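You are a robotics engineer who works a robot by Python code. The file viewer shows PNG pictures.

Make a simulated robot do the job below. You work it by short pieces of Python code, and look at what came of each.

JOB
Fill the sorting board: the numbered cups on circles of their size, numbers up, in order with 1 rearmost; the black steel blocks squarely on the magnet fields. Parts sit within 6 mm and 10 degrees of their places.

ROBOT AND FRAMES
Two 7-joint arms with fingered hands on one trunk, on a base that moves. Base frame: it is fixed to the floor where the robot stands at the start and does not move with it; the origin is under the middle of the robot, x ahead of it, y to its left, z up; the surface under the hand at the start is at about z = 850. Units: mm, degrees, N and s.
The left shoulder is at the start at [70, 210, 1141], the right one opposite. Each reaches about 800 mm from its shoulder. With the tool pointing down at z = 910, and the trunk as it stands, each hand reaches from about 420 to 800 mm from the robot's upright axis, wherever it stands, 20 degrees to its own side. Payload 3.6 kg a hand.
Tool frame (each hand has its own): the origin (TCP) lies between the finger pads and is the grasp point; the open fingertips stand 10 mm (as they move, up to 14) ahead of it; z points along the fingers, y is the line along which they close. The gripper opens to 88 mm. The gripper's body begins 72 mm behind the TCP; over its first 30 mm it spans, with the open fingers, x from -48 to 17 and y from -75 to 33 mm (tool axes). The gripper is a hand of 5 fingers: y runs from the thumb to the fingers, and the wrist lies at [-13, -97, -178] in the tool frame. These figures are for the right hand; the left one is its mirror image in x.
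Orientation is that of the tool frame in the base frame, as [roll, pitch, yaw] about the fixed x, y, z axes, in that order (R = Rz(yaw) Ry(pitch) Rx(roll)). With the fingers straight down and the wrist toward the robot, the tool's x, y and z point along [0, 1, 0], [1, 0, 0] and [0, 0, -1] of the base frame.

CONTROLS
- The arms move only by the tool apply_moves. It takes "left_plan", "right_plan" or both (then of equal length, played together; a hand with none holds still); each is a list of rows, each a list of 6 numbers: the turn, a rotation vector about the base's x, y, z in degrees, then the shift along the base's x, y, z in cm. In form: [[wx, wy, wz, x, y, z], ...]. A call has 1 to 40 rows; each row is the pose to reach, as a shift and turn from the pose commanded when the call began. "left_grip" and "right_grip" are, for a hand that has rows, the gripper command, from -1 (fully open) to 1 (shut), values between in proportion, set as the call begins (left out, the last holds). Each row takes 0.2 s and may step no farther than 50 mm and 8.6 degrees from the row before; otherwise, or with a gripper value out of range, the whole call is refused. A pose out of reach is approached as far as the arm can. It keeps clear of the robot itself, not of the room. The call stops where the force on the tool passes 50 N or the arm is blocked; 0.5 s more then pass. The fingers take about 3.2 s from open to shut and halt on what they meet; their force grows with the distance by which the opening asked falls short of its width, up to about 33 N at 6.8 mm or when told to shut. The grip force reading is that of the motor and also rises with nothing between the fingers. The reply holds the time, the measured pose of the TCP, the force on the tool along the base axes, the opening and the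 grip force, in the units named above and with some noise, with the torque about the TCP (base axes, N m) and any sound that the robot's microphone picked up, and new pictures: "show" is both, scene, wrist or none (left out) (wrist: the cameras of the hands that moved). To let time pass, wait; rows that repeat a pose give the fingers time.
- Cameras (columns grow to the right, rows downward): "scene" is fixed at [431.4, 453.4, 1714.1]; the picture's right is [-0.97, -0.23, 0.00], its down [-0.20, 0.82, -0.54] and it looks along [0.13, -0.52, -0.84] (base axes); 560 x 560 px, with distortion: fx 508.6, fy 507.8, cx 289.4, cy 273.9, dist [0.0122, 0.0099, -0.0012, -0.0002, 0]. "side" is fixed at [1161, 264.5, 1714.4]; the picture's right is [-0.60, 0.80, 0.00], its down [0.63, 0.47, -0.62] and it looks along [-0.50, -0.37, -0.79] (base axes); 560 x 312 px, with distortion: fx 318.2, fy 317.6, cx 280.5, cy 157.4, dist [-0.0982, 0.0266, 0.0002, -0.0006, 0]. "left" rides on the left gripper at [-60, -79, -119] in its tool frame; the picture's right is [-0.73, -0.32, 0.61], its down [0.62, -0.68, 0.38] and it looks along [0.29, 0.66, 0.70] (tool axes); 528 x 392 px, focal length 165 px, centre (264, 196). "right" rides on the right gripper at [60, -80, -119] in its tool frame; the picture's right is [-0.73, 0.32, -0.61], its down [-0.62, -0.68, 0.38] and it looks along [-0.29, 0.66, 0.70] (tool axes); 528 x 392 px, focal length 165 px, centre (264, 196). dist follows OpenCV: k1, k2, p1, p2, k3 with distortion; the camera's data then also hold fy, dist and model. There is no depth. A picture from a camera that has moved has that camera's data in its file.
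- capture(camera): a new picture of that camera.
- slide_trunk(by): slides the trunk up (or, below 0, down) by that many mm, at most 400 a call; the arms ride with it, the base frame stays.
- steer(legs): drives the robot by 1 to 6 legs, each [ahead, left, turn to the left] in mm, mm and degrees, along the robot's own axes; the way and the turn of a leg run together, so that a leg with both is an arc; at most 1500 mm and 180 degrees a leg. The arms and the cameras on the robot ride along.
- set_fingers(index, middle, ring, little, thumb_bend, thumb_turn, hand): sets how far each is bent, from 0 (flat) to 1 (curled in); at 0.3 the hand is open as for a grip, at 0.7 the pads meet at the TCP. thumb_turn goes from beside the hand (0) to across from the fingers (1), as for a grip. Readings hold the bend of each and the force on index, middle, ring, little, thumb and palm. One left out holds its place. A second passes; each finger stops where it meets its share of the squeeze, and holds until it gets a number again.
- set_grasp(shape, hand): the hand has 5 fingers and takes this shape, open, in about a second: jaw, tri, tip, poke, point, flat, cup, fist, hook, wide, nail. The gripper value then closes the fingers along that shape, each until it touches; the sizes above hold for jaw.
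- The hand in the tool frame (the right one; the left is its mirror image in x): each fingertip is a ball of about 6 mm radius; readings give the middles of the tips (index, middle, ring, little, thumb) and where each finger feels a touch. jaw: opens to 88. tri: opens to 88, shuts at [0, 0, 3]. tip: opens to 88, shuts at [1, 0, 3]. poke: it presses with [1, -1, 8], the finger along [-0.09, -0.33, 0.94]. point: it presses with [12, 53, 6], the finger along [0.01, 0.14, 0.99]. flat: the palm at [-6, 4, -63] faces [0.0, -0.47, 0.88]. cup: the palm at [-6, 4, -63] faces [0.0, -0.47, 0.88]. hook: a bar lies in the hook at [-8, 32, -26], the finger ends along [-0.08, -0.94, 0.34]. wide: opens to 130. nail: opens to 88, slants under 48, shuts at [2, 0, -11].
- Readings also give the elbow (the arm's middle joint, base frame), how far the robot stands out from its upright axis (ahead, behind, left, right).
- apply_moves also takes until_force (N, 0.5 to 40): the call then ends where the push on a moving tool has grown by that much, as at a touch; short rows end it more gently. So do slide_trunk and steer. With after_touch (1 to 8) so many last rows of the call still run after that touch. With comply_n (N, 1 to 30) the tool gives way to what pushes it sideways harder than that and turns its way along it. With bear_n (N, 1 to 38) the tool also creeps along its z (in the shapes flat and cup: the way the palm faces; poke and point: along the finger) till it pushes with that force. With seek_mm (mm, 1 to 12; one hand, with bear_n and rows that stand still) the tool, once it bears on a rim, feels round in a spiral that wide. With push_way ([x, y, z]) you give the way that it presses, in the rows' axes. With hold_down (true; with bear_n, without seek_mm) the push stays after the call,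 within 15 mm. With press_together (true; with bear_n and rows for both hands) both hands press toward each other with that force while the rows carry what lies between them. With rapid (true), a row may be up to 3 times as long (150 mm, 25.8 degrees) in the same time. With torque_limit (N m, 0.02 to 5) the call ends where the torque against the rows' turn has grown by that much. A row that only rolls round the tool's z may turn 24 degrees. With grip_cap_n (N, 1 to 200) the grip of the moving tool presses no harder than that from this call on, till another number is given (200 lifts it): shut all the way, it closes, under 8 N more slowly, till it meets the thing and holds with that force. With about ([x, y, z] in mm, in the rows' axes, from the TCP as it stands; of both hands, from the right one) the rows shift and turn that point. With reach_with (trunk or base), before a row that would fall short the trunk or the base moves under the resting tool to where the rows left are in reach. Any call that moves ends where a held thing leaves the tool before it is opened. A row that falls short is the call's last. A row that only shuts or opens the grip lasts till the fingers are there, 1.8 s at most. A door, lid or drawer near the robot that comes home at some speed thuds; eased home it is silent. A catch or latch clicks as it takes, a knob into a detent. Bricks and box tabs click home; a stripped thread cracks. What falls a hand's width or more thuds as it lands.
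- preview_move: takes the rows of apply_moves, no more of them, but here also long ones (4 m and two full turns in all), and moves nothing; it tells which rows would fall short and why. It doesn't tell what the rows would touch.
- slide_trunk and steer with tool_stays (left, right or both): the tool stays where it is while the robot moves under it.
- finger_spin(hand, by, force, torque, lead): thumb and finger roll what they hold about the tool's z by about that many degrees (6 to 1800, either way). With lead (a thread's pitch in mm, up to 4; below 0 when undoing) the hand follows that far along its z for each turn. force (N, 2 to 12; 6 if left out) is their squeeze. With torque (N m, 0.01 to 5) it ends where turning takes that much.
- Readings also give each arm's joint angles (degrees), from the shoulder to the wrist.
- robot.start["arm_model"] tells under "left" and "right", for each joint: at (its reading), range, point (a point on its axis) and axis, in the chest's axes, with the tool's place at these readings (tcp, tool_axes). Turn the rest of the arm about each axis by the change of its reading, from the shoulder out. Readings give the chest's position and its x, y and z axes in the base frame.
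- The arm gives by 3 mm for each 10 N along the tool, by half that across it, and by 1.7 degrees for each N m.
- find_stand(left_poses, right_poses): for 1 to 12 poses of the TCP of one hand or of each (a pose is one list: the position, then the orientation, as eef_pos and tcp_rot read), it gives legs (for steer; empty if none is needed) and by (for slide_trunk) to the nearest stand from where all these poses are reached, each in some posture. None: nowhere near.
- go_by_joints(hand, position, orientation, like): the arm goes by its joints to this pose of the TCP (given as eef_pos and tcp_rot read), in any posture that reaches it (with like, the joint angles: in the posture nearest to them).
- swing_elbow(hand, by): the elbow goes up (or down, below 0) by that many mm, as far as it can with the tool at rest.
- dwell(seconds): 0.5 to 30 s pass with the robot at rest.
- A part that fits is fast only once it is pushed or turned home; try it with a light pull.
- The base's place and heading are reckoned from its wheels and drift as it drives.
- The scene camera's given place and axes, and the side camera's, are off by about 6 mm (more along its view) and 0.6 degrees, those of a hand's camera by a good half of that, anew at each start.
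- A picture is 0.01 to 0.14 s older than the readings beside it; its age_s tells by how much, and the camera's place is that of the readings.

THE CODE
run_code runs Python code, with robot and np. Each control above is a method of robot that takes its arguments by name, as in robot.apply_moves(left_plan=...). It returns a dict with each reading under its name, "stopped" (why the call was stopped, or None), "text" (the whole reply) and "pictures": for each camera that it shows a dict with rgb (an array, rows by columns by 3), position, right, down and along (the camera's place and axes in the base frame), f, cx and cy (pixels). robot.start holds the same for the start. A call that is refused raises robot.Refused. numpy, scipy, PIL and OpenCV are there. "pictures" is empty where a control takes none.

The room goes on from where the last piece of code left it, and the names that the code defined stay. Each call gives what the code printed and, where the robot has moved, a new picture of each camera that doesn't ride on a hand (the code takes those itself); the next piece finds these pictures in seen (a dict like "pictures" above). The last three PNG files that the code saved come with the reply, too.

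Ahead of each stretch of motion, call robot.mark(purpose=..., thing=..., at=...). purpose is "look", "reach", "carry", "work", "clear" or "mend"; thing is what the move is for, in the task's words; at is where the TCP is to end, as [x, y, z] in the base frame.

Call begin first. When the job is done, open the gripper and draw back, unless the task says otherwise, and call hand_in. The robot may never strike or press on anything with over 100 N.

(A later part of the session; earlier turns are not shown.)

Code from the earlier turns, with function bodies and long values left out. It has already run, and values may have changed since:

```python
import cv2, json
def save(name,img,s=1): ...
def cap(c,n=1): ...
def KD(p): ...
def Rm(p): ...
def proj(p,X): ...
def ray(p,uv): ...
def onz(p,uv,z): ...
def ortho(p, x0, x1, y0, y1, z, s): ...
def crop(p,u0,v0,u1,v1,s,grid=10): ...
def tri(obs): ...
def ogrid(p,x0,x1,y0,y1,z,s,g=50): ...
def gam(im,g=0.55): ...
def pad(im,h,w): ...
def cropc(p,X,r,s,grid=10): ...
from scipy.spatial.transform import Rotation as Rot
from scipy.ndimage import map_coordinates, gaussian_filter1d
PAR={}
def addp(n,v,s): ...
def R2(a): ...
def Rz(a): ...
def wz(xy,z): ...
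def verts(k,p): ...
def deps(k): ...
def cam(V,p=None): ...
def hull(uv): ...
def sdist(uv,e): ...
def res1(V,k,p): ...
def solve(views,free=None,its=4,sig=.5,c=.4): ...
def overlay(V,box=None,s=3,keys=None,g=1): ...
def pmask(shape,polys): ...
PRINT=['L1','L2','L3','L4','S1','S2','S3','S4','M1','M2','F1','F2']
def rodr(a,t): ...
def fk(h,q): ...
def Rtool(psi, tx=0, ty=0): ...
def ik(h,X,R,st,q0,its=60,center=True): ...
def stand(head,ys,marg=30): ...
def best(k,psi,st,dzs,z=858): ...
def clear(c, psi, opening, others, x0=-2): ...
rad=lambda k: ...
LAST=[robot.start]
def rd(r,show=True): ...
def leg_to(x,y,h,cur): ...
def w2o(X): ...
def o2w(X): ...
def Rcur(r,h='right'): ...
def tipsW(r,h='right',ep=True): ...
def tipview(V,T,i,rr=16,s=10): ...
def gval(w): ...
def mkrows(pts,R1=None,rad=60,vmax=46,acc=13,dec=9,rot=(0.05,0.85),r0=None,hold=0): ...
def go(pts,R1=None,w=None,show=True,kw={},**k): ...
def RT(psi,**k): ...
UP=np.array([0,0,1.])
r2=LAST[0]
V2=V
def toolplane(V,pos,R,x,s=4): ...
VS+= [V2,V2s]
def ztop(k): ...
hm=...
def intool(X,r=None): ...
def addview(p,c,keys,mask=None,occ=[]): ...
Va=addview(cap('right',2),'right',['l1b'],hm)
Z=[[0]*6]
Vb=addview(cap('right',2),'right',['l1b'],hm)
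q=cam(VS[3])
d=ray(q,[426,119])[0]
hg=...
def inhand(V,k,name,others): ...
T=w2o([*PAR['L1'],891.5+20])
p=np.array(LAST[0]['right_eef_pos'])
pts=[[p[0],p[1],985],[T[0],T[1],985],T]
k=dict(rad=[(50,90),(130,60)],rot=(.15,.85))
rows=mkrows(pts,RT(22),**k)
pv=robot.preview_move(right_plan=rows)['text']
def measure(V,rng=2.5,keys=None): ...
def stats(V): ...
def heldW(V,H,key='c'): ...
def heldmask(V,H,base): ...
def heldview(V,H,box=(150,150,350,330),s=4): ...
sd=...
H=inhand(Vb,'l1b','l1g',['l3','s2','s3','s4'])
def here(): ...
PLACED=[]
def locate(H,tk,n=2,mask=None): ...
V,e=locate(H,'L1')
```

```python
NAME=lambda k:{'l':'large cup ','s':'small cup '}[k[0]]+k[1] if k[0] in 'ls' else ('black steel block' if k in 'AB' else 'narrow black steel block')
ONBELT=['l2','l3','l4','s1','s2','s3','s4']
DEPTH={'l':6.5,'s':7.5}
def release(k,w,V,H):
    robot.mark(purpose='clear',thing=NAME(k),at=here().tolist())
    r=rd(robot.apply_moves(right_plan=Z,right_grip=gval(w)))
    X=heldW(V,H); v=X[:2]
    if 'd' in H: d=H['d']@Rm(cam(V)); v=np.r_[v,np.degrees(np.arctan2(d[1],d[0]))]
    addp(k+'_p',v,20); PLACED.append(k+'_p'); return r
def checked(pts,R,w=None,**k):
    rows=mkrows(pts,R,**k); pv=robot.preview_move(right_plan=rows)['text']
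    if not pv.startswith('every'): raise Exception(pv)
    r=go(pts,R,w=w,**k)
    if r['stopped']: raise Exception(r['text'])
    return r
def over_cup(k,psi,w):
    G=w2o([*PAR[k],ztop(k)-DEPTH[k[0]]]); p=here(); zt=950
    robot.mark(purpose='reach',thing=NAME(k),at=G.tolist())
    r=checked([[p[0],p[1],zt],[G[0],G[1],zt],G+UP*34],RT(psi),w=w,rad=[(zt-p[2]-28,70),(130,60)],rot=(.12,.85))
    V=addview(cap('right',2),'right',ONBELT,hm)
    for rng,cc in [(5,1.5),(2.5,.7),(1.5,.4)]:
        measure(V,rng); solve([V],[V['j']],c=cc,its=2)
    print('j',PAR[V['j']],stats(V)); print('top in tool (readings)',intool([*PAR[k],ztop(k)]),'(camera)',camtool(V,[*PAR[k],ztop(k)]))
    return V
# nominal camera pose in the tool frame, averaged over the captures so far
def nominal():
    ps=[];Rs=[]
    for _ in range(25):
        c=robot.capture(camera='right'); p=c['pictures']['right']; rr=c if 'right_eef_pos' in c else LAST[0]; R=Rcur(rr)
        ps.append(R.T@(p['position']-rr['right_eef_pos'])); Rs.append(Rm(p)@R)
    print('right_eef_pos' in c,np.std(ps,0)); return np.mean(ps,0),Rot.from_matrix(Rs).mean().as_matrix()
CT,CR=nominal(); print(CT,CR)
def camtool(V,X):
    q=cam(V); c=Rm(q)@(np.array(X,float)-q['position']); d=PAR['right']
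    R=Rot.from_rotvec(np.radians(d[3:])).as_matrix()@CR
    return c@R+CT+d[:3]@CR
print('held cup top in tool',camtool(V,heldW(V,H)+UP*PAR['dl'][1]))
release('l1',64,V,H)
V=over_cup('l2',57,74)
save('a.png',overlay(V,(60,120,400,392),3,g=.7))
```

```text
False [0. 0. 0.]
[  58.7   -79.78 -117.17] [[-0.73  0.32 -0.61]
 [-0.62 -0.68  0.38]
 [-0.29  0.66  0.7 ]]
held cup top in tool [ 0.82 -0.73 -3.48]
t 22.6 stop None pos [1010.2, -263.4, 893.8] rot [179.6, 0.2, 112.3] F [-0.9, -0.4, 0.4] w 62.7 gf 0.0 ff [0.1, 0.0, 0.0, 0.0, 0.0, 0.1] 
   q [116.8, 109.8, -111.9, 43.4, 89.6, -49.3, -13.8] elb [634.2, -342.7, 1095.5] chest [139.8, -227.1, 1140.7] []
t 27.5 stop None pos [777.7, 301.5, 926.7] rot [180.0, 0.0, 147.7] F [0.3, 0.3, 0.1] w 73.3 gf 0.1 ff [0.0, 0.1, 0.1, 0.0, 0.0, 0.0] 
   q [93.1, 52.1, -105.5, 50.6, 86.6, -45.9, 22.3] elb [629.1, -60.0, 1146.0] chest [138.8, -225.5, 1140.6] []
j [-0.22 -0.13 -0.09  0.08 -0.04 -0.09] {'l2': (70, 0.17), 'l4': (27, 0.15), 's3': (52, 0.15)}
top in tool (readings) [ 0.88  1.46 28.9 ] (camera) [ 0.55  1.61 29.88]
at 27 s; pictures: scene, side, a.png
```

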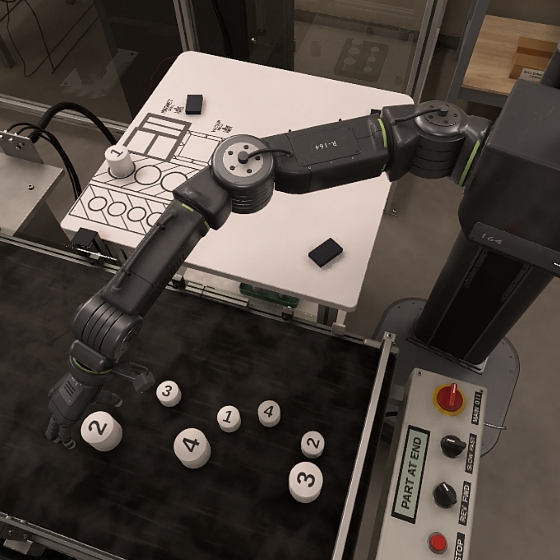

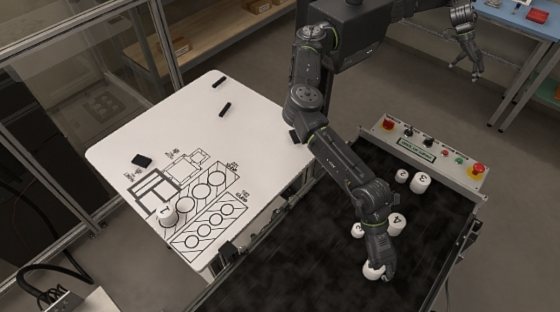

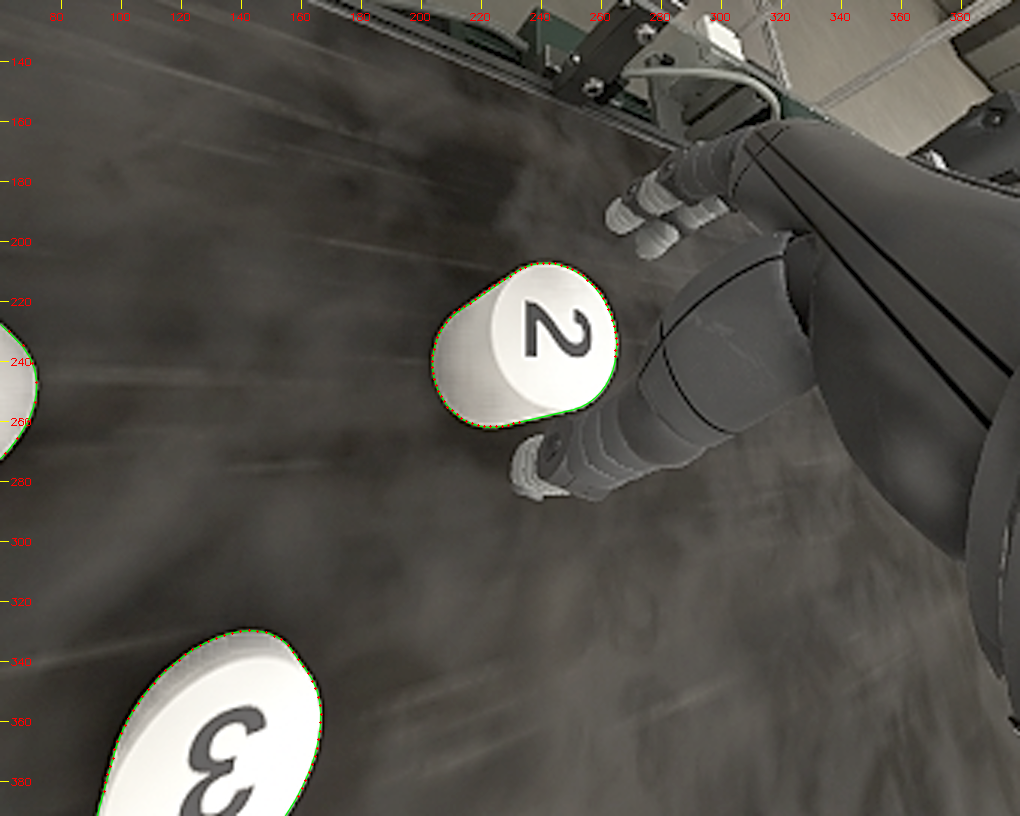

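```python
VS[2]['r']=robot.start; V2['r']=r2
cts=[];crs=[]
for v in VS+[Va,V]:
    if v['c']=='right' and 'r' in v:
        R=Rcur(v['r']); cts.append(R.T@(v['p']['position']-v['r']['right_eef_pos'])); crs.append(Rm(v['p'])@R)
print(np.array(cts)); CT=np.mean(cts+[[60,-80,-119],[60,-79,-119]],0); CR=Rot.from_matrix(crs).mean().as_matrix(); print(CT)
def grab_cup(k,V):
    t=camtool(V,[*PAR[k],ztop(k)]); d=Rcur(LAST[0])@(t-[1,-0.4,-DEPTH[k[0]]])
    r=go([here()+d],vmax=16,acc=8,dec=4)
    r=rd(robot.apply_moves(right_plan=Z,right_grip=1,grip_cap_n=9))
    ff=r['right_finger forces']; Vg=addview(cap('right',2),'right',[k],hg)
    H=inhand(Vg,k,k+'g',[o for o in ONBELT if o!=k]); print('top in tool',camtool(Vg,[*PAR[k+'g'],ztop(k)]))
    save('a.png',heldview(Vg,H))
    if min(ff[0],ff[1],ff[4])<1.5 or np.linalg.norm(PAR[k+'g']-PAR[k])>4: raise Exception('check grasp')
    ONBELT.remove(k); return H,Vg
def carry_cup(k,H,Vg,psi):
    tk=k.upper(); p=here(); R=RT(psi); b=camtool(Vg,heldW(Vg,H))
    T=w2o(np.r_[PAR[tk],PAR['zb']])-R@b; zt=T[2]+(88 if k[0]=='l' else 86)
    robot.mark(purpose='carry',thing=NAME(k),at=T.tolist())
    r=checked([[p[0],p[1],zt],[T[0],T[1],zt],T+UP*HOV[k[0]]],R,rad=[(45,80),(120,50)],rot=(.15,.8),dec=7)
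    V,e=locate(H,tk); save('b.png',heldview(V,H,(120,120,360,360))); return V,e
HOV={'l':24,'s':30}
H,Vg=grab_cup('l2',V)
V,e=carry_cup('l2',H,Vg,57)
```

```text
[[  58.89  -79.1  -119.1 ]
 [  60.01  -80.67 -119.72]
 [  58.1   -79.39 -121.12]
 [  62.1   -79.97 -119.09]
 [  57.96  -79.21 -121.26]
 [  58.64  -79.78 -118.3 ]]
[  59.46  -79.64 -119.57]
t 29.0 stop None pos [779.0, 304.7, 891.3] rot [180.0, 0.0, 147.7] F [0.6, 1.1, -1.0] w 73.3 gf 0.0 ff [0.0, 0.1, 0.0, 0.0, 0.0, 0.0] 
   q [89.5, 50.0, -107.3, 47.2, 89.1, -41.4, 21.4] elb [621.1, -48.1, 1130.9] chest [138.8, -225.4, 1141.1] []
t 31.0 stop None pos [778.9, 304.7, 891.2] rot [180.0, 0.0, 147.7] F [-0.6, 0.2, -0.3] w 44.0 gf 9.1 ff [4.6, 4.1, 0.0, 0.0, 8.2, 0.0] 
   q [89.5, 50.0, -107.3, 47.2, 89.0, -41.4, 21.4] elb [621.1, -48.1, 1130.9] chest [138.8, -225.4, 1141.1] ['right_touch: [[5.3, 25.1, 3.2], [-7.1, 25.0, 3.3], -, -, [0.8, -24.4, 1.9]]']
shift at grasp [0.16 1.56] j [-1.02 -0.33 -0.8  -0.03  0.02 -0.02] {'l2g': (40, 0.15), 'l4': (13, 0.13), 's3': (31, 0.14)}
top in tool [ 0.67  0.36 -6.95]
t 35.7 stop None pos [944.6, -257.8, 917.0] rot [-179.9, -0.2, 147.3] F [-0.2, -0.2, -0.4] w 43.5 gf 8.8 ff [4.9, 3.7, 0.1, 0.0, 8.5, 0.1] 
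   q [110.0, 117.4, -99.8, 52.8, 105.9, -65.6, -51.0] elb [612.2, -381.3, 1096.6] chest [140.1, -226.8, 1140.8] ['right_touch: [[6.8, 25.5, 2.9], [-6.0, 24.4, 3.9], -, -, [1.5, -24.7, 1.5]]']
held - target [-0.6   1.89 24.12] j [-2.24  3.43 -0.19  0.12 -0.09  0.03] {'L2': (40, 0.16), 'L3': (89, 0.69), 'L4': (63, 0.62), 'S1': (21, 0.09), 'S2': (45, 0.1), 'S3': (54, 0.09), 'S4': (65, 0.11), 'M1': (87, 0.32), 'M2': (76, 0.33), 'F1': (17, 0.22)}
at 36 s; pictures: scene, side, a.png, b.png
```

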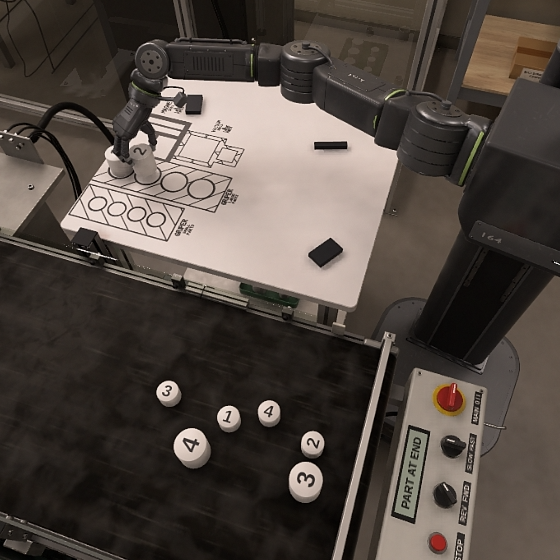

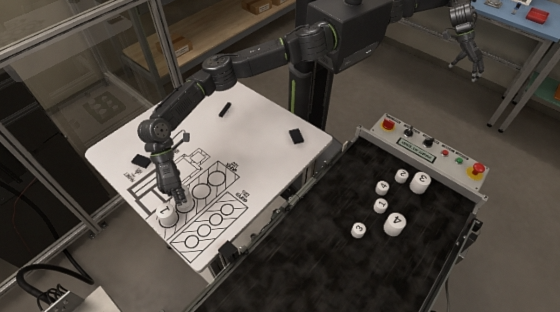

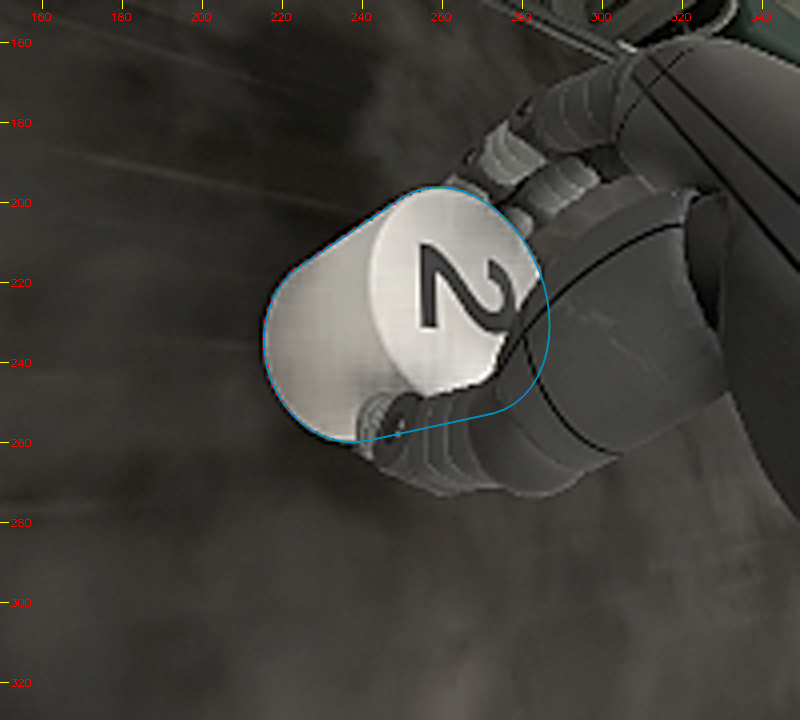

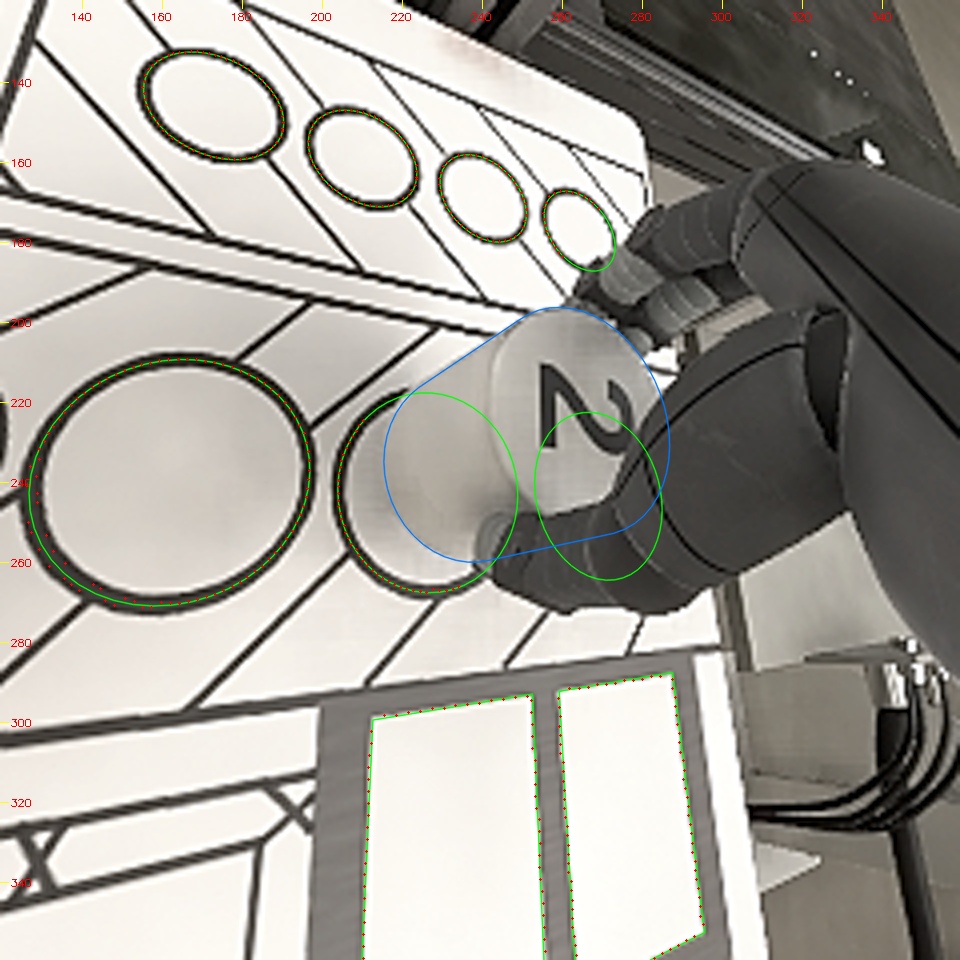

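```python
def setdown(k,H,e,w):
    r=go([here()-e-UP*0.5],vmax=12,acc=7,dec=3)
    V,e=locate(H,k.upper()); save('c.png',heldview(V,H))
    if np.linalg.norm(e[:2])>2.8 or e[2]>1.5 or r['right_contact_force'][2]>10: raise Exception('check place')
    release(k,w,V,H)
setdown('l2',H,e,62)
V=over_cup('l3',57,72)
save('a.png',overlay(V,(60,120,400,392),3,g=.7))
```

```text
t 36.9 stop None pos [947.0, -260.6, 891.4] rot [180.0, -0.2, 147.3] F [0.6, 0.2, 0.2] w 43.8 gf 9.2 ff [4.6, 3.8, 0.0, 0.1, 8.5, 0.0] 
   q [113.8, 117.3, -105.4, 50.2, 107.3, -63.5, -54.1] elb [611.1, -376.8, 1085.6] chest [140.0, -226.8, 1140.8] ['right_touch: [[6.9, 24.3, 3.6], [-6.8, 24.0, 3.5], -, -, [1.0, -25.3, 2.6]]']
held - target [ 0.58 -0.95 -0.79] j [-0.88  2.24 -0.24  0.14 -0.1   0.06] {'L3': (87, 0.74), 'L4': (59, 0.64), 'S1': (24, 0.09), 'S2': (47, 0.09), 'S3': (57, 0.12), 'S4': (70, 0.11), 'M1': (86, 0.34), 'M2': (68, 0.36), 'F1': (10, 0.27)}
t 38.6 stop None pos [947.0, -260.4, 890.9] rot [-179.9, -0.2, 147.3] F [-0.4, 0.6, 0.2] w 60.6 gf 0.1 ff [0.1, 0.0, 0.1, 0.0, 0.1, 0.0] 
   q [113.8, 117.2, -105.5, 50.2, 107.3, -63.4, -54.0] elb [611.1, -376.8, 1085.6] chest [140.1, -226.8, 1140.8] []
t 44.1 stop None pos [437.5, 295.2, 925.4] rot [180.0, -0.1, 147.3] F [-0.5, 0.0, 1.4] w 70.5 gf 0.1 ff [0.0, 0.0, 0.0, 0.0, 0.0, 0.0] 
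   q [104.8, 37.5, -116.2, 103.2, 58.4, -69.3, 94.6] elb [582.4, -1.4, 1200.9] chest [139.5, -224.9, 1142.0] []
j [-0.89  0.01  0.89  0.02 -0.02 -0.2 ] {'l3': (67, 0.15), 's1': (64, 0.18), 's2': (62, 0.14), 's3': (22, 0.18), 's4': (81, 0.16)}
top in tool (readings) [-1.96  1.47 27.59] (camera) [-1.82  1.97 27.52]
at 44 s; pictures: scene, side, c.png, a.png
```

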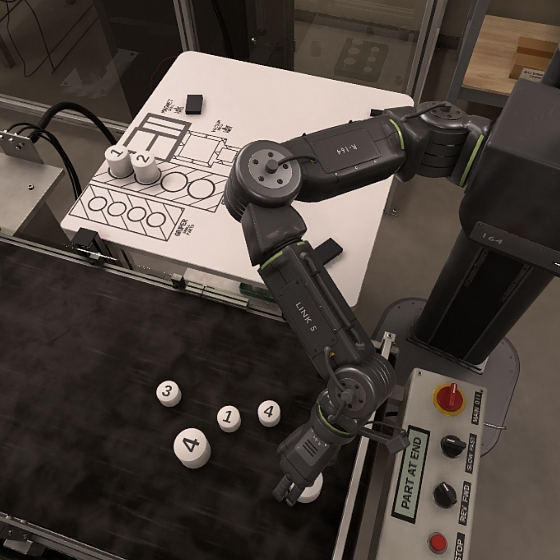

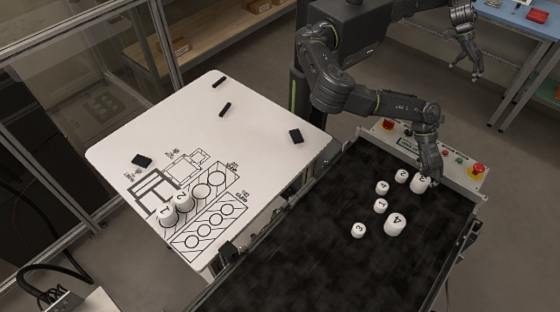

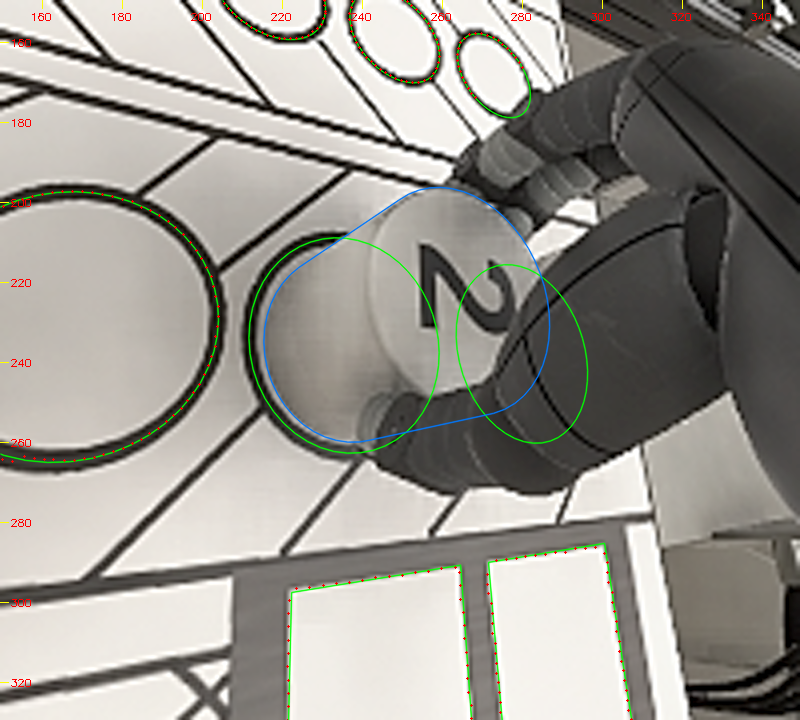

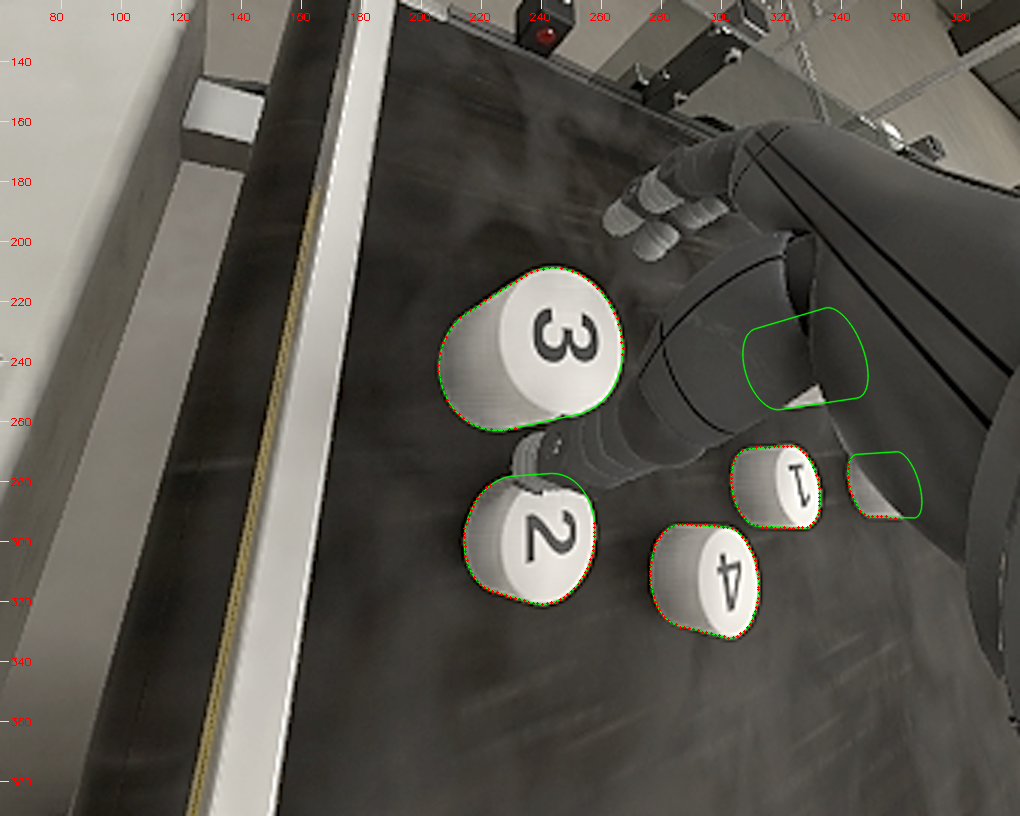

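```python
H,Vg=grab_cup('l3',V)
V,e=carry_cup('l3',H,Vg,57)
```

```text
t 45.9 stop None pos [441.6, 294.7, 892.0] rot [180.0, -0.1, 147.3] F [0.7, -1.1, 0.6] w 70.5 gf 0.1 ff [0.0, 0.0, 0.0, 0.1, 0.0, 0.0] 
   q [100.6, 37.5, -117.2, 102.0, 54.0, -67.2, 96.5] elb [582.0, 1.9, 1175.9] chest [139.5, -224.9, 1142.0] []
t 48.1 stop None pos [441.7, 294.6, 891.9] rot [180.0, -0.1, 147.3] F [0.4, -0.7, 0.6] w 43.0 gf 8.9 ff [4.7, 4.3, 0.0, 0.0, 8.6, 0.0] 
   q [100.6, 37.5, -117.2, 102.0, 54.0, -67.2, 96.5] elb [582.0, 1.9, 1175.9] chest [139.5, -224.9, 1142.0] ['right_touch: [[6.3, 22.8, 2.3], [-6.9, 22.7, 3.5], -, -, [1.1, -26.1, 1.4]]']
shift at grasp [-0.82 -0.85] j [ 0.75 -0.63  0.64  0.01  0.04 -0.06] {'l3g': (44, 0.16), 's1': (59, 0.24), 's2': (80, 0.18), 's4': (90, 0.19)}
top in tool [ 2.96 -1.58 -6.25]
t 53.9 stop None pos [882.1, -251.7, 917.3] rot [179.9, 0.4, 147.5] F [-0.4, 0.3, -0.7] w 42.3 gf 8.8 ff [4.3, 4.4, 0.0, 0.0, 8.3, 0.1] 
   q [108.2, 131.2, -97.6, 78.8, 98.6, -63.0, -38.0] elb [562.8, -434.6, 1081.1] chest [140.5, -227.8, 1141.1] ['right_touch: [[5.8, 23.3, 3.5], [-7.2, 21.7, 2.9], -, -, [0.7, -26.4, 2.4]]']
held - target [ 0.1   3.32 23.21] j [-1.41  2.32 -0.45  0.19 -0.16 -0.04] {'L3': (43, 0.24), 'L4': (83, 0.81), 'S2': (10, 0.11), 'S3': (43, 0.12), 'S4': (51, 0.13), 'M1': (86, 0.26), 'M2': (86, 0.28), 'F1': (53, 0.74), 'F2': (10, 0.22)}
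at 54 s; pictures: scene, side, a.png, b.png
```

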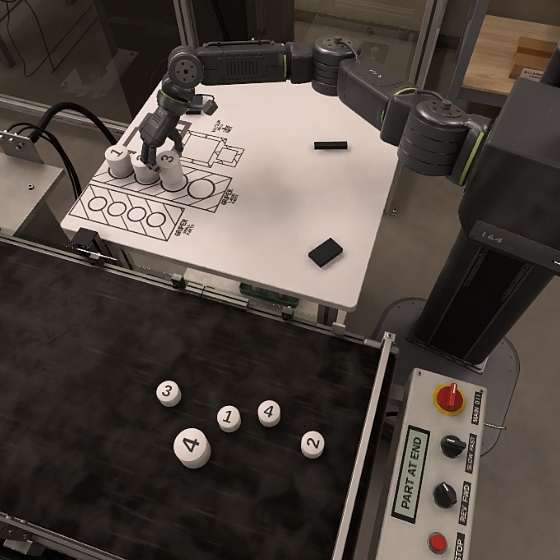

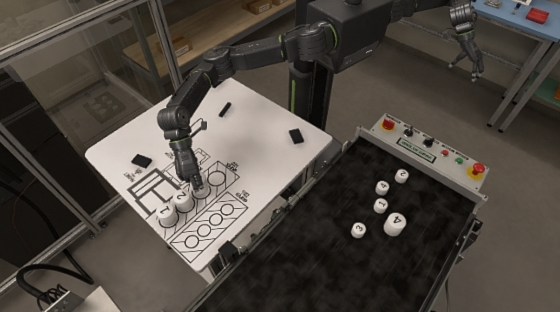

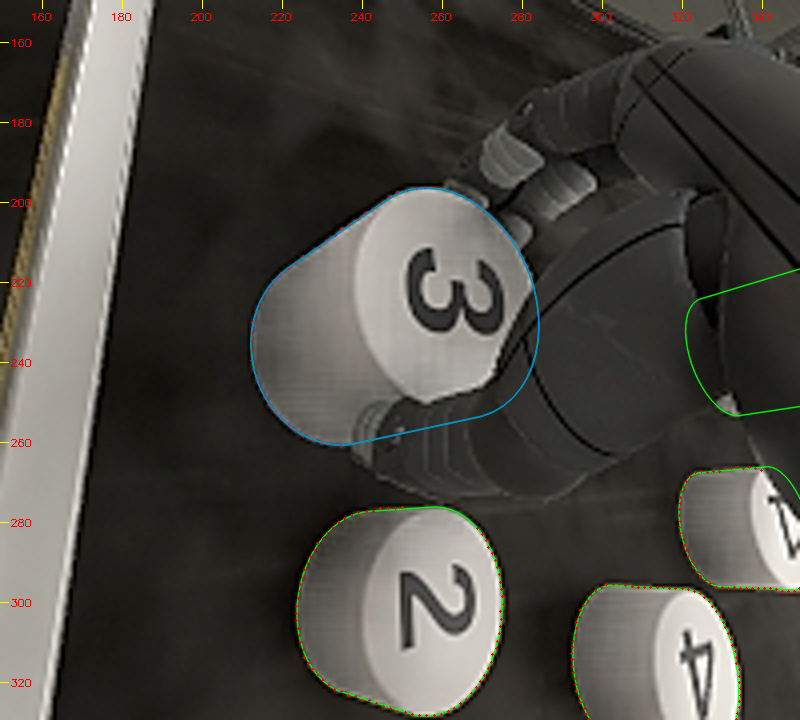

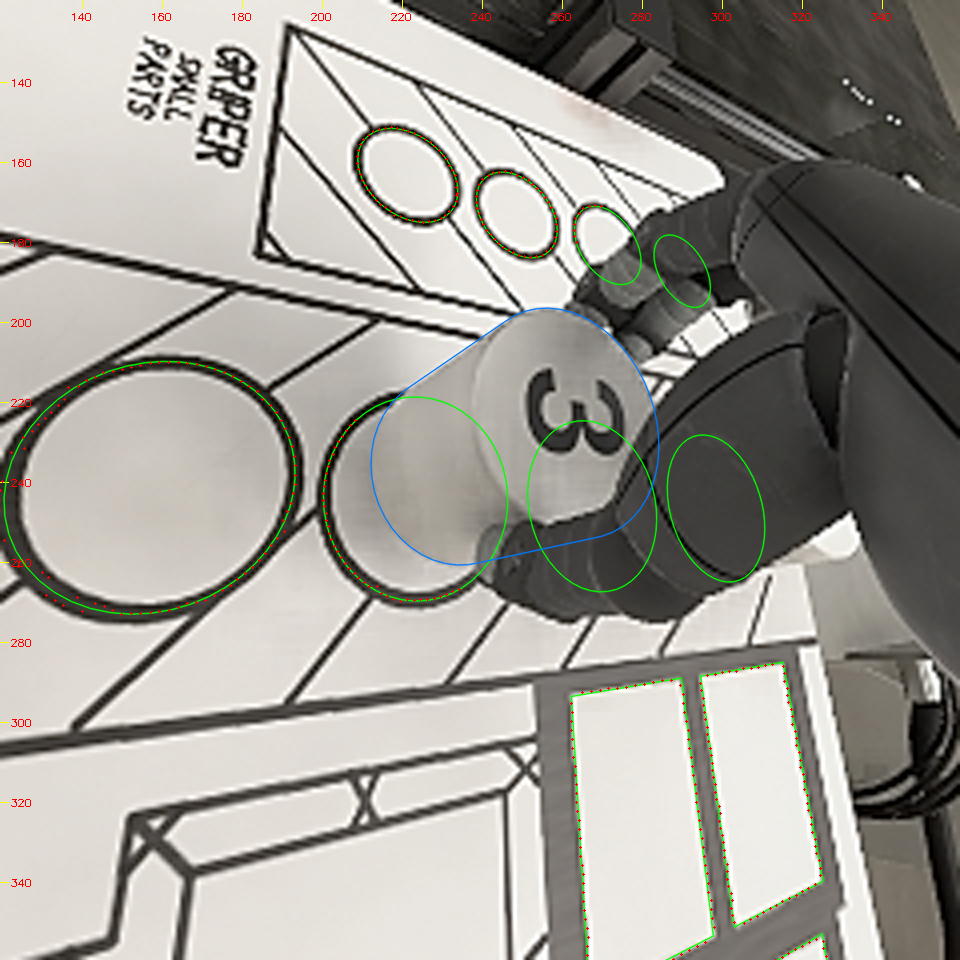

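```python
def setdown(k,H,e,w):
    r=go([here()-e*[.75,.75,1]-UP*0.7],vmax=12,acc=7,dec=3)
    V,e=locate(H,k.upper()); save('c.png',heldview(V,H))
    if np.linalg.norm(e[:2])>2.8 or e[2]>1.5 or r['right_contact_force'][2]>10: raise Exception('check place')
    release(k,w,V,H)
def grab_cup(k,V):
    t=camtool(V,[*PAR[k],ztop(k)])
    if np.linalg.norm(t[:2])>6 or k not in V['m'] or stats(V)[k][1]>.5: raise Exception('check cup')
    d=Rcur(LAST[0])@((t-[1,-0.4,-DEPTH[k[0]]])*[.7,.7,1])
    r=go([here()+d],vmax=16,acc=8,dec=4)
    r=rd(robot.apply_moves(right_plan=Z,right_grip=1,grip_cap_n=9))
    ff=r['right_finger forces']; Vg=addview(cap('right',2),'right',[k],hg)
    H=inhand(Vg,k,k+'g',[o for o in ONBELT if o!=k]); print('top in tool',camtool(Vg,[*PAR[k+'g'],ztop(k)]))
    save('a.png',heldview(Vg,H)); KEEP[:]=[H,Vg]
    if min(ff[0],ff[1],ff[4])<1.5 or np.linalg.norm(PAR[k+'g']-PAR[k])>4: raise Exception('check grasp')
    ONBELT.remove(k); return H,Vg
KEEP=[]
BIAS=np.array([0.5,-2,0])
def carry_cup(k,H,Vg,psi):
    tk=k.upper(); p=here(); R=RT(psi); b=camtool(Vg,heldW(Vg,H))
    T=w2o(np.r_[PAR[tk],PAR['zb']])-R@b+BIAS; zt=T[2]+88
    robot.mark(purpose='carry',thing=NAME(k),at=T.tolist())
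    r=checked([[p[0],p[1],zt],[T[0],T[1],zt],T+UP*HOV[k[0]]],R,rad=[(45,80),(110,48)],rot=(.15,.8),dec=7)
    V,e=locate(H,tk); save('b.png',heldview(V,H,(120,120,360,360))); return V,e
setdown('l3',H,e,62)
V=over_cup('l4',57,72)
H,Vg=grab_cup('l4',V)
V,e=carry_cup('l4',H,Vg,57)
```

```text
t 55.1 stop None pos [882.1, -254.0, 890.6] rot [179.9, 0.4, 147.7] F [-0.4, -0.2, -0.6] w 42.6 gf 9.2 ff [5.1, 4.2, 0.0, 0.0, 8.4, 0.0] 
   q [110.2, 131.7, -101.6, 77.8, 98.7, -60.5, -40.0] elb [560.2, -436.2, 1071.7] chest [140.6, -227.7, 1141.1] ['right_touch: [[6.6, 22.4, 3.3], [-6.0, 21.5, 3.0], -, -, [2.1, -25.1, 3.2]]']
held - target [-0.31  1.46 -0.8 ] j [-0.71  2.52 -0.28  0.15 -0.13 -0.05] {'L4': (77, 0.79), 'S2': (9, 0.11), 'S3': (45, 0.13), 'S4': (53, 0.13), 'M1': (86, 0.2), 'M2': (86, 0.28), 'F1': (40, 0.76)}
t 56.8 stop None pos [881.9, -254.0, 890.8] rot [179.9, 0.4, 147.7] F [-0.5, -0.5, -0.4] w 63.8 gf 0.0 ff [0.0, 0.0, 0.0, 0.1, 0.0, 0.1] 
   q [110.2, 131.7, -101.5, 77.8, 98.7, -60.5, -40.0] elb [560.2, -436.2, 1071.7] chest [140.5, -227.8, 1141.1] []
t 61.8 stop None pos [626.3, 290.3, 926.6] rot [179.9, 0.1, 147.3] F [-0.4, 0.2, 0.1] w 73.5 gf 0.0 ff [0.1, 0.0, 0.0, 0.1, 0.0, 0.0] 
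   q [93.9, 57.6, -102.0, 89.0, 59.8, -59.7, 61.2] elb [641.3, -82.1, 1146.7] chest [139.3, -224.0, 1140.8] []
j [ 0.58 -0.26  0.74 -0.05 -0.06 -0.12] {'l4': (70, 0.19), 's1': (90, 0.16), 's3': (68, 0.17), 's4': (37, 0.17)}
top in tool (readings) [ 0.76  0.91 28.8 ] (camera) [ 0.71  1.6  27.59]
t 63.3 stop None pos [626.6, 290.5, 893.3] rot [179.9, 0.1, 147.3] F [-0.8, 0.1, -0.6] w 73.5 gf 0.1 ff [0.0, 0.1, 0.0, 0.0, 0.0, 0.0] 
   q [90.0, 56.7, -102.4, 87.4, 56.9, -56.4, 63.3] elb [640.5, -78.3, 1132.6] chest [139.3, -223.9, 1140.8] []
t 65.5 stop None pos [626.6, 290.5, 893.2] rot [179.9, 0.1, 147.3] F [-0.4, 0.6, -0.6] w 42.5 gf 8.9 ff [4.2, 4.0, 0.0, 0.0, 7.8, 0.0] 
   q [89.9, 56.7, -102.4, 87.5, 56.9, -56.4, 63.3] elb [640.5, -78.3, 1132.6] chest [139.3, -223.9, 1140.8] ['right_touch: [[6.1, 21.2, 3.2], [-7.0, 21.0, 3.2], -, -, [0.4, -28.4, 2.8]]']
shift at grasp [-1.54 -2.51] j [-0.34  0.81  0.31  0.03  0.06 -0.06] {'l4g': (44, 0.18), 's1': (90, 0.14), 's3': (90, 0.18), 's4': (19, 0.15)}
top in tool [ 0.69 -2.52 -5.57]
t 70.8 stop None pos [815.6, -249.1, 915.1] rot [-179.9, -0.5, 147.4] F [-0.2, 0.5, -0.8] w 42.3 gf 9.1 ff [3.9, 4.0, 0.0, 0.0, 7.8, 0.0] 
   q [106.7, 142.1, -96.8, 97.7, 94.8, -62.2, -28.7] elb [512.8, -468.1, 1073.3] chest [139.4, -228.4, 1142.3] ['right_touch: [[7.0, 21.8, 3.4], [-7.3, 20.8, 3.9], -, -, [-0.5, -28.1, 1.8]]']
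held - target [ 0.72  1.68 22.45] j [-1.08  1.28  1.55  0.12  0.07  0.06] {'L4': (43, 0.5), 'S4': (29, 0.12), 'M1': (86, 0.2), 'M2': (86, 0.26), 'F1': (78, 0.55), 'F2': (47, 0.44)}
at 71 s; pictures: scene, side, c.png, a.png, b.png
```

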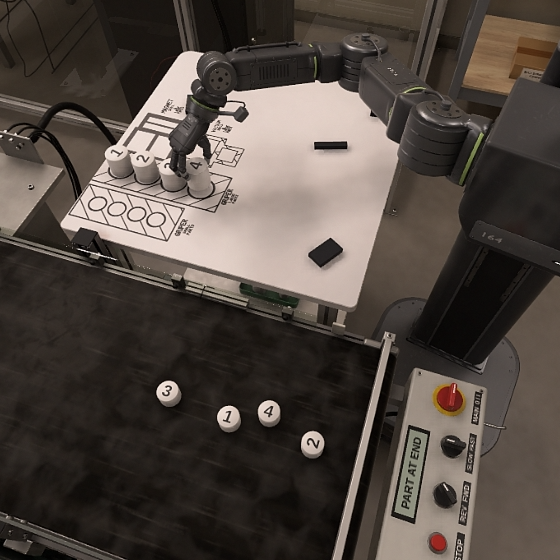

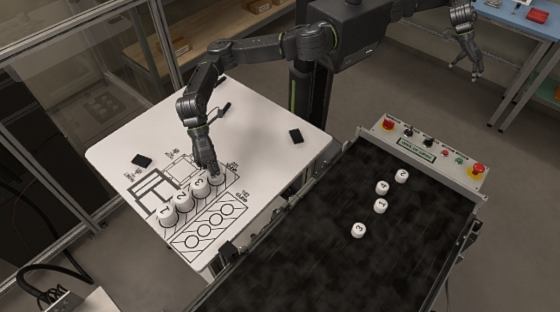

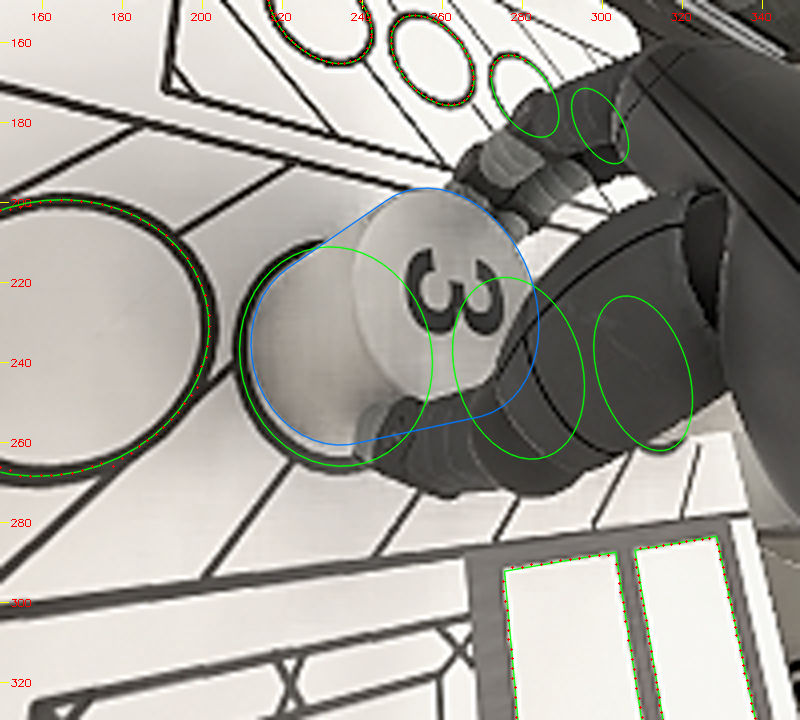

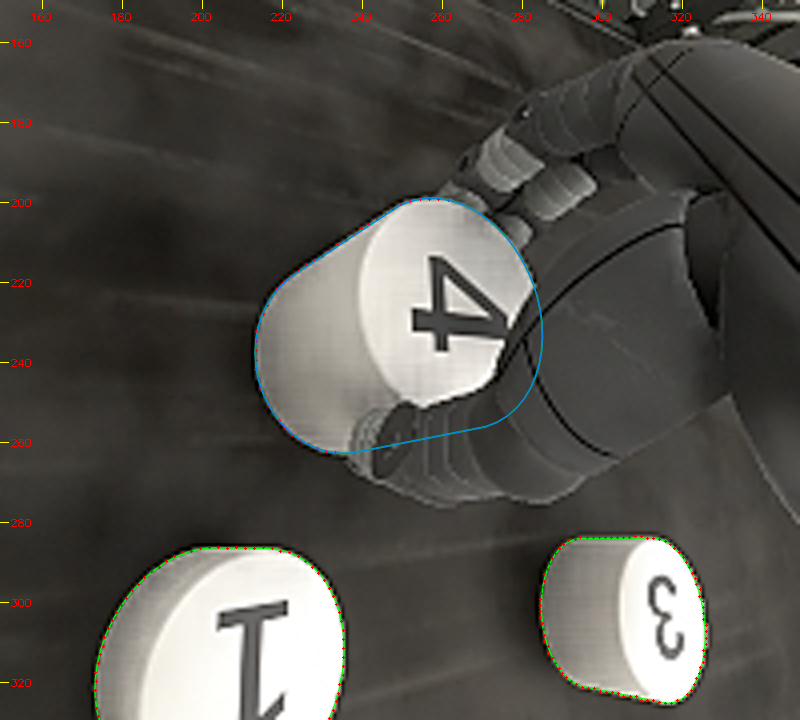

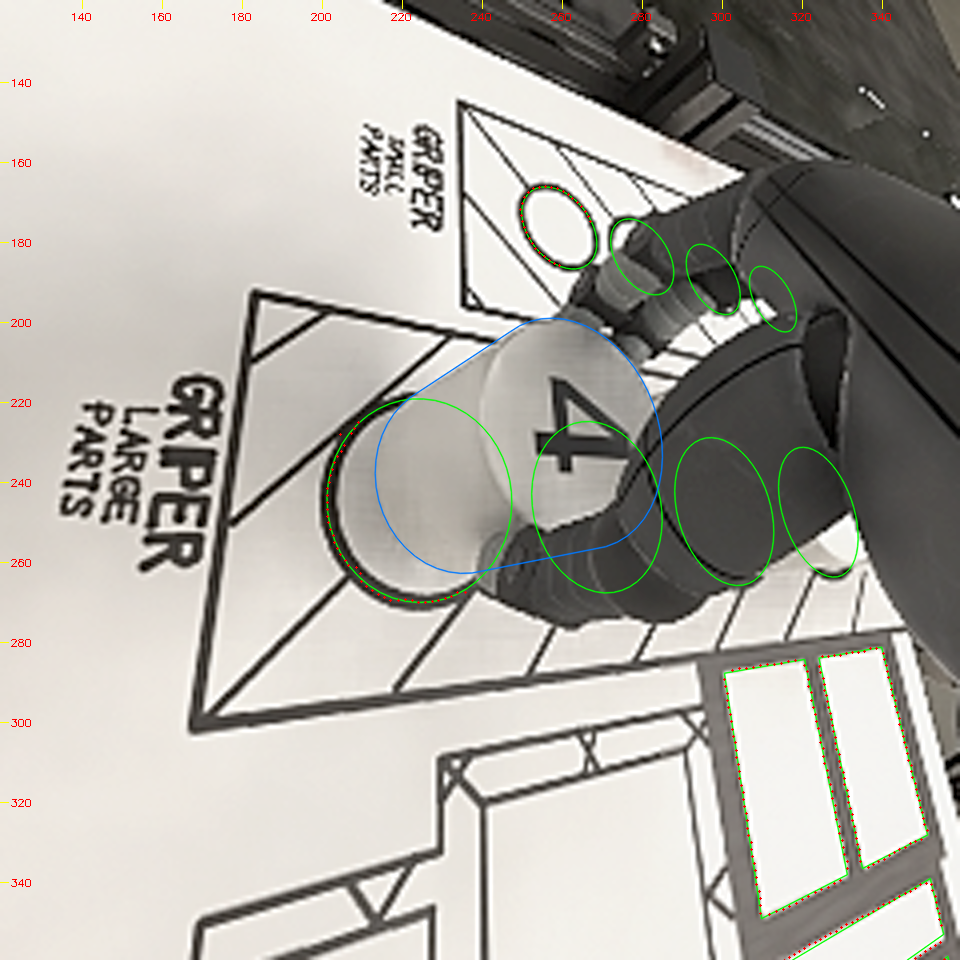

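```python
setdown('l4',H,e*[1.2,1.2,1],62)
def over_cup(k,psi,w):
    G=w2o([*PAR[k],ztop(k)-DEPTH[k[0]]]); p=here(); zt=948
    robot.mark(purpose='reach',thing=NAME(k),at=G.tolist())
    r=checked([[p[0],p[1],zt],[G[0],G[1],zt],G+UP*34],RT(psi),w=w,rad=[(zt-p[2]-28,60),(110,60)],rot=(.15,.85))
    V=addview(cap('right',2),'right',ONBELT,hm|hg)
    for rng,cc in [(5,1.5),(2.5,.7),(1.5,.4)]:
        measure(V,rng); solve([V],[V['j']],c=cc,its=2)
    print('j',PAR[V['j']],stats(V)); print('top in tool (readings)',intool([*PAR[k],ztop(k)]),'(camera)',camtool(V,[*PAR[k],ztop(k)]))
    return V
V=over_cup('s1',33,58)
print(LAST[0]['right_fingertips'],'s4 in tool',camtool(V,[*PAR['s4'],ztop('s')]))
save('a.png',overlay(V,(60,120,400,392),3,g=.7))
T=w2o([*PAR['S1'],868]); print(robot.preview_move(right_plan=mkrows([here()+UP*60,T+UP*88,T],RT(28)))['text'])
```

```text
t 72.2 stop None pos [815.2, -249.9, 893.4] rot [-179.9, -0.5, 147.4] F [0.2, 0.5, -0.1] w 42.4 gf 9.2 ff [4.6, 3.8, 0.0, 0.0, 8.3, 0.0] 
   q [108.1, 142.8, -100.3, 96.9, 94.0, -59.9, -30.4] elb [509.4, -467.8, 1068.4] chest [139.4, -228.4, 1142.3] ['right_touch: [[7.2, 21.9, 2.3], [-7.5, 20.9, 3.6], -, -, [1.1, -26.6, 3.4]]']
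held - target [-0.55 -1.15  0.78] j [-1.3   1.07  0.96  0.16 -0.    0.18] {'S4': (27, 0.17), 'M1': (85, 0.28), 'M2': (86, 0.29), 'F1': (80, 0.49), 'F2': (38, 0.3)}
t 73.8 stop None pos [815.1, -249.9, 893.6] rot [-180.0, -0.5, 147.4] F [-0.2, -0.7, -0.2] w 63.3 gf 0.1 ff [0.1, 0.1, 0.0, 0.0, 0.0, 0.0] 
   q [108.1, 142.8, -100.3, 97.0, 94.0, -59.9, -30.4] elb [509.4, -467.8, 1068.4] chest [139.3, -228.5, 1142.3] []
t 78.8 stop None pos [587.8, 228.5, 900.7] rot [-179.8, 0.2, 123.5] F [-0.2, 0.4, -0.6] w 58.2 gf 0.0 ff [0.0, 0.1, 0.0, 0.0, 0.0, 0.0] 
   q [104.5, 56.2, -120.2, 105.5, 54.6, -74.2, 101.4] elb [638.9, -82.7, 1176.8] chest [139.9, -225.1, 1141.2] []
j [ 1.16  0.1   0.01 -0.09 -0.04  0.02] {'s1': (64, 0.17), 's2': (27, 0.15), 's4': (90, 0.15)}
top in tool (readings) [ 0.96 -0.24 25.81] (camera) [ 0.84 -0.27 25.37]
[[7.0, 34.2, 3.0], [-7.7, 35.1, 2.6], [-21.1, -6.2, -45.4], [-31.8, -6.9, -50.6], [0.1, -35.1, 3.8]] s4 in tool [ 13.64 -66.57  25.57]
every row is in reach
right fingertips at the last pose, as now bent (base frame): [[1043.0, -128.0, 865.0], [1051.0, -141.0, 865.0], [1021.0, -172.0, 914.0], [1025.0, -181.0, 919.0], [985.0, -167.0, 865.0]]
at 79 s; pictures: scene, side, c.png, a.png
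```

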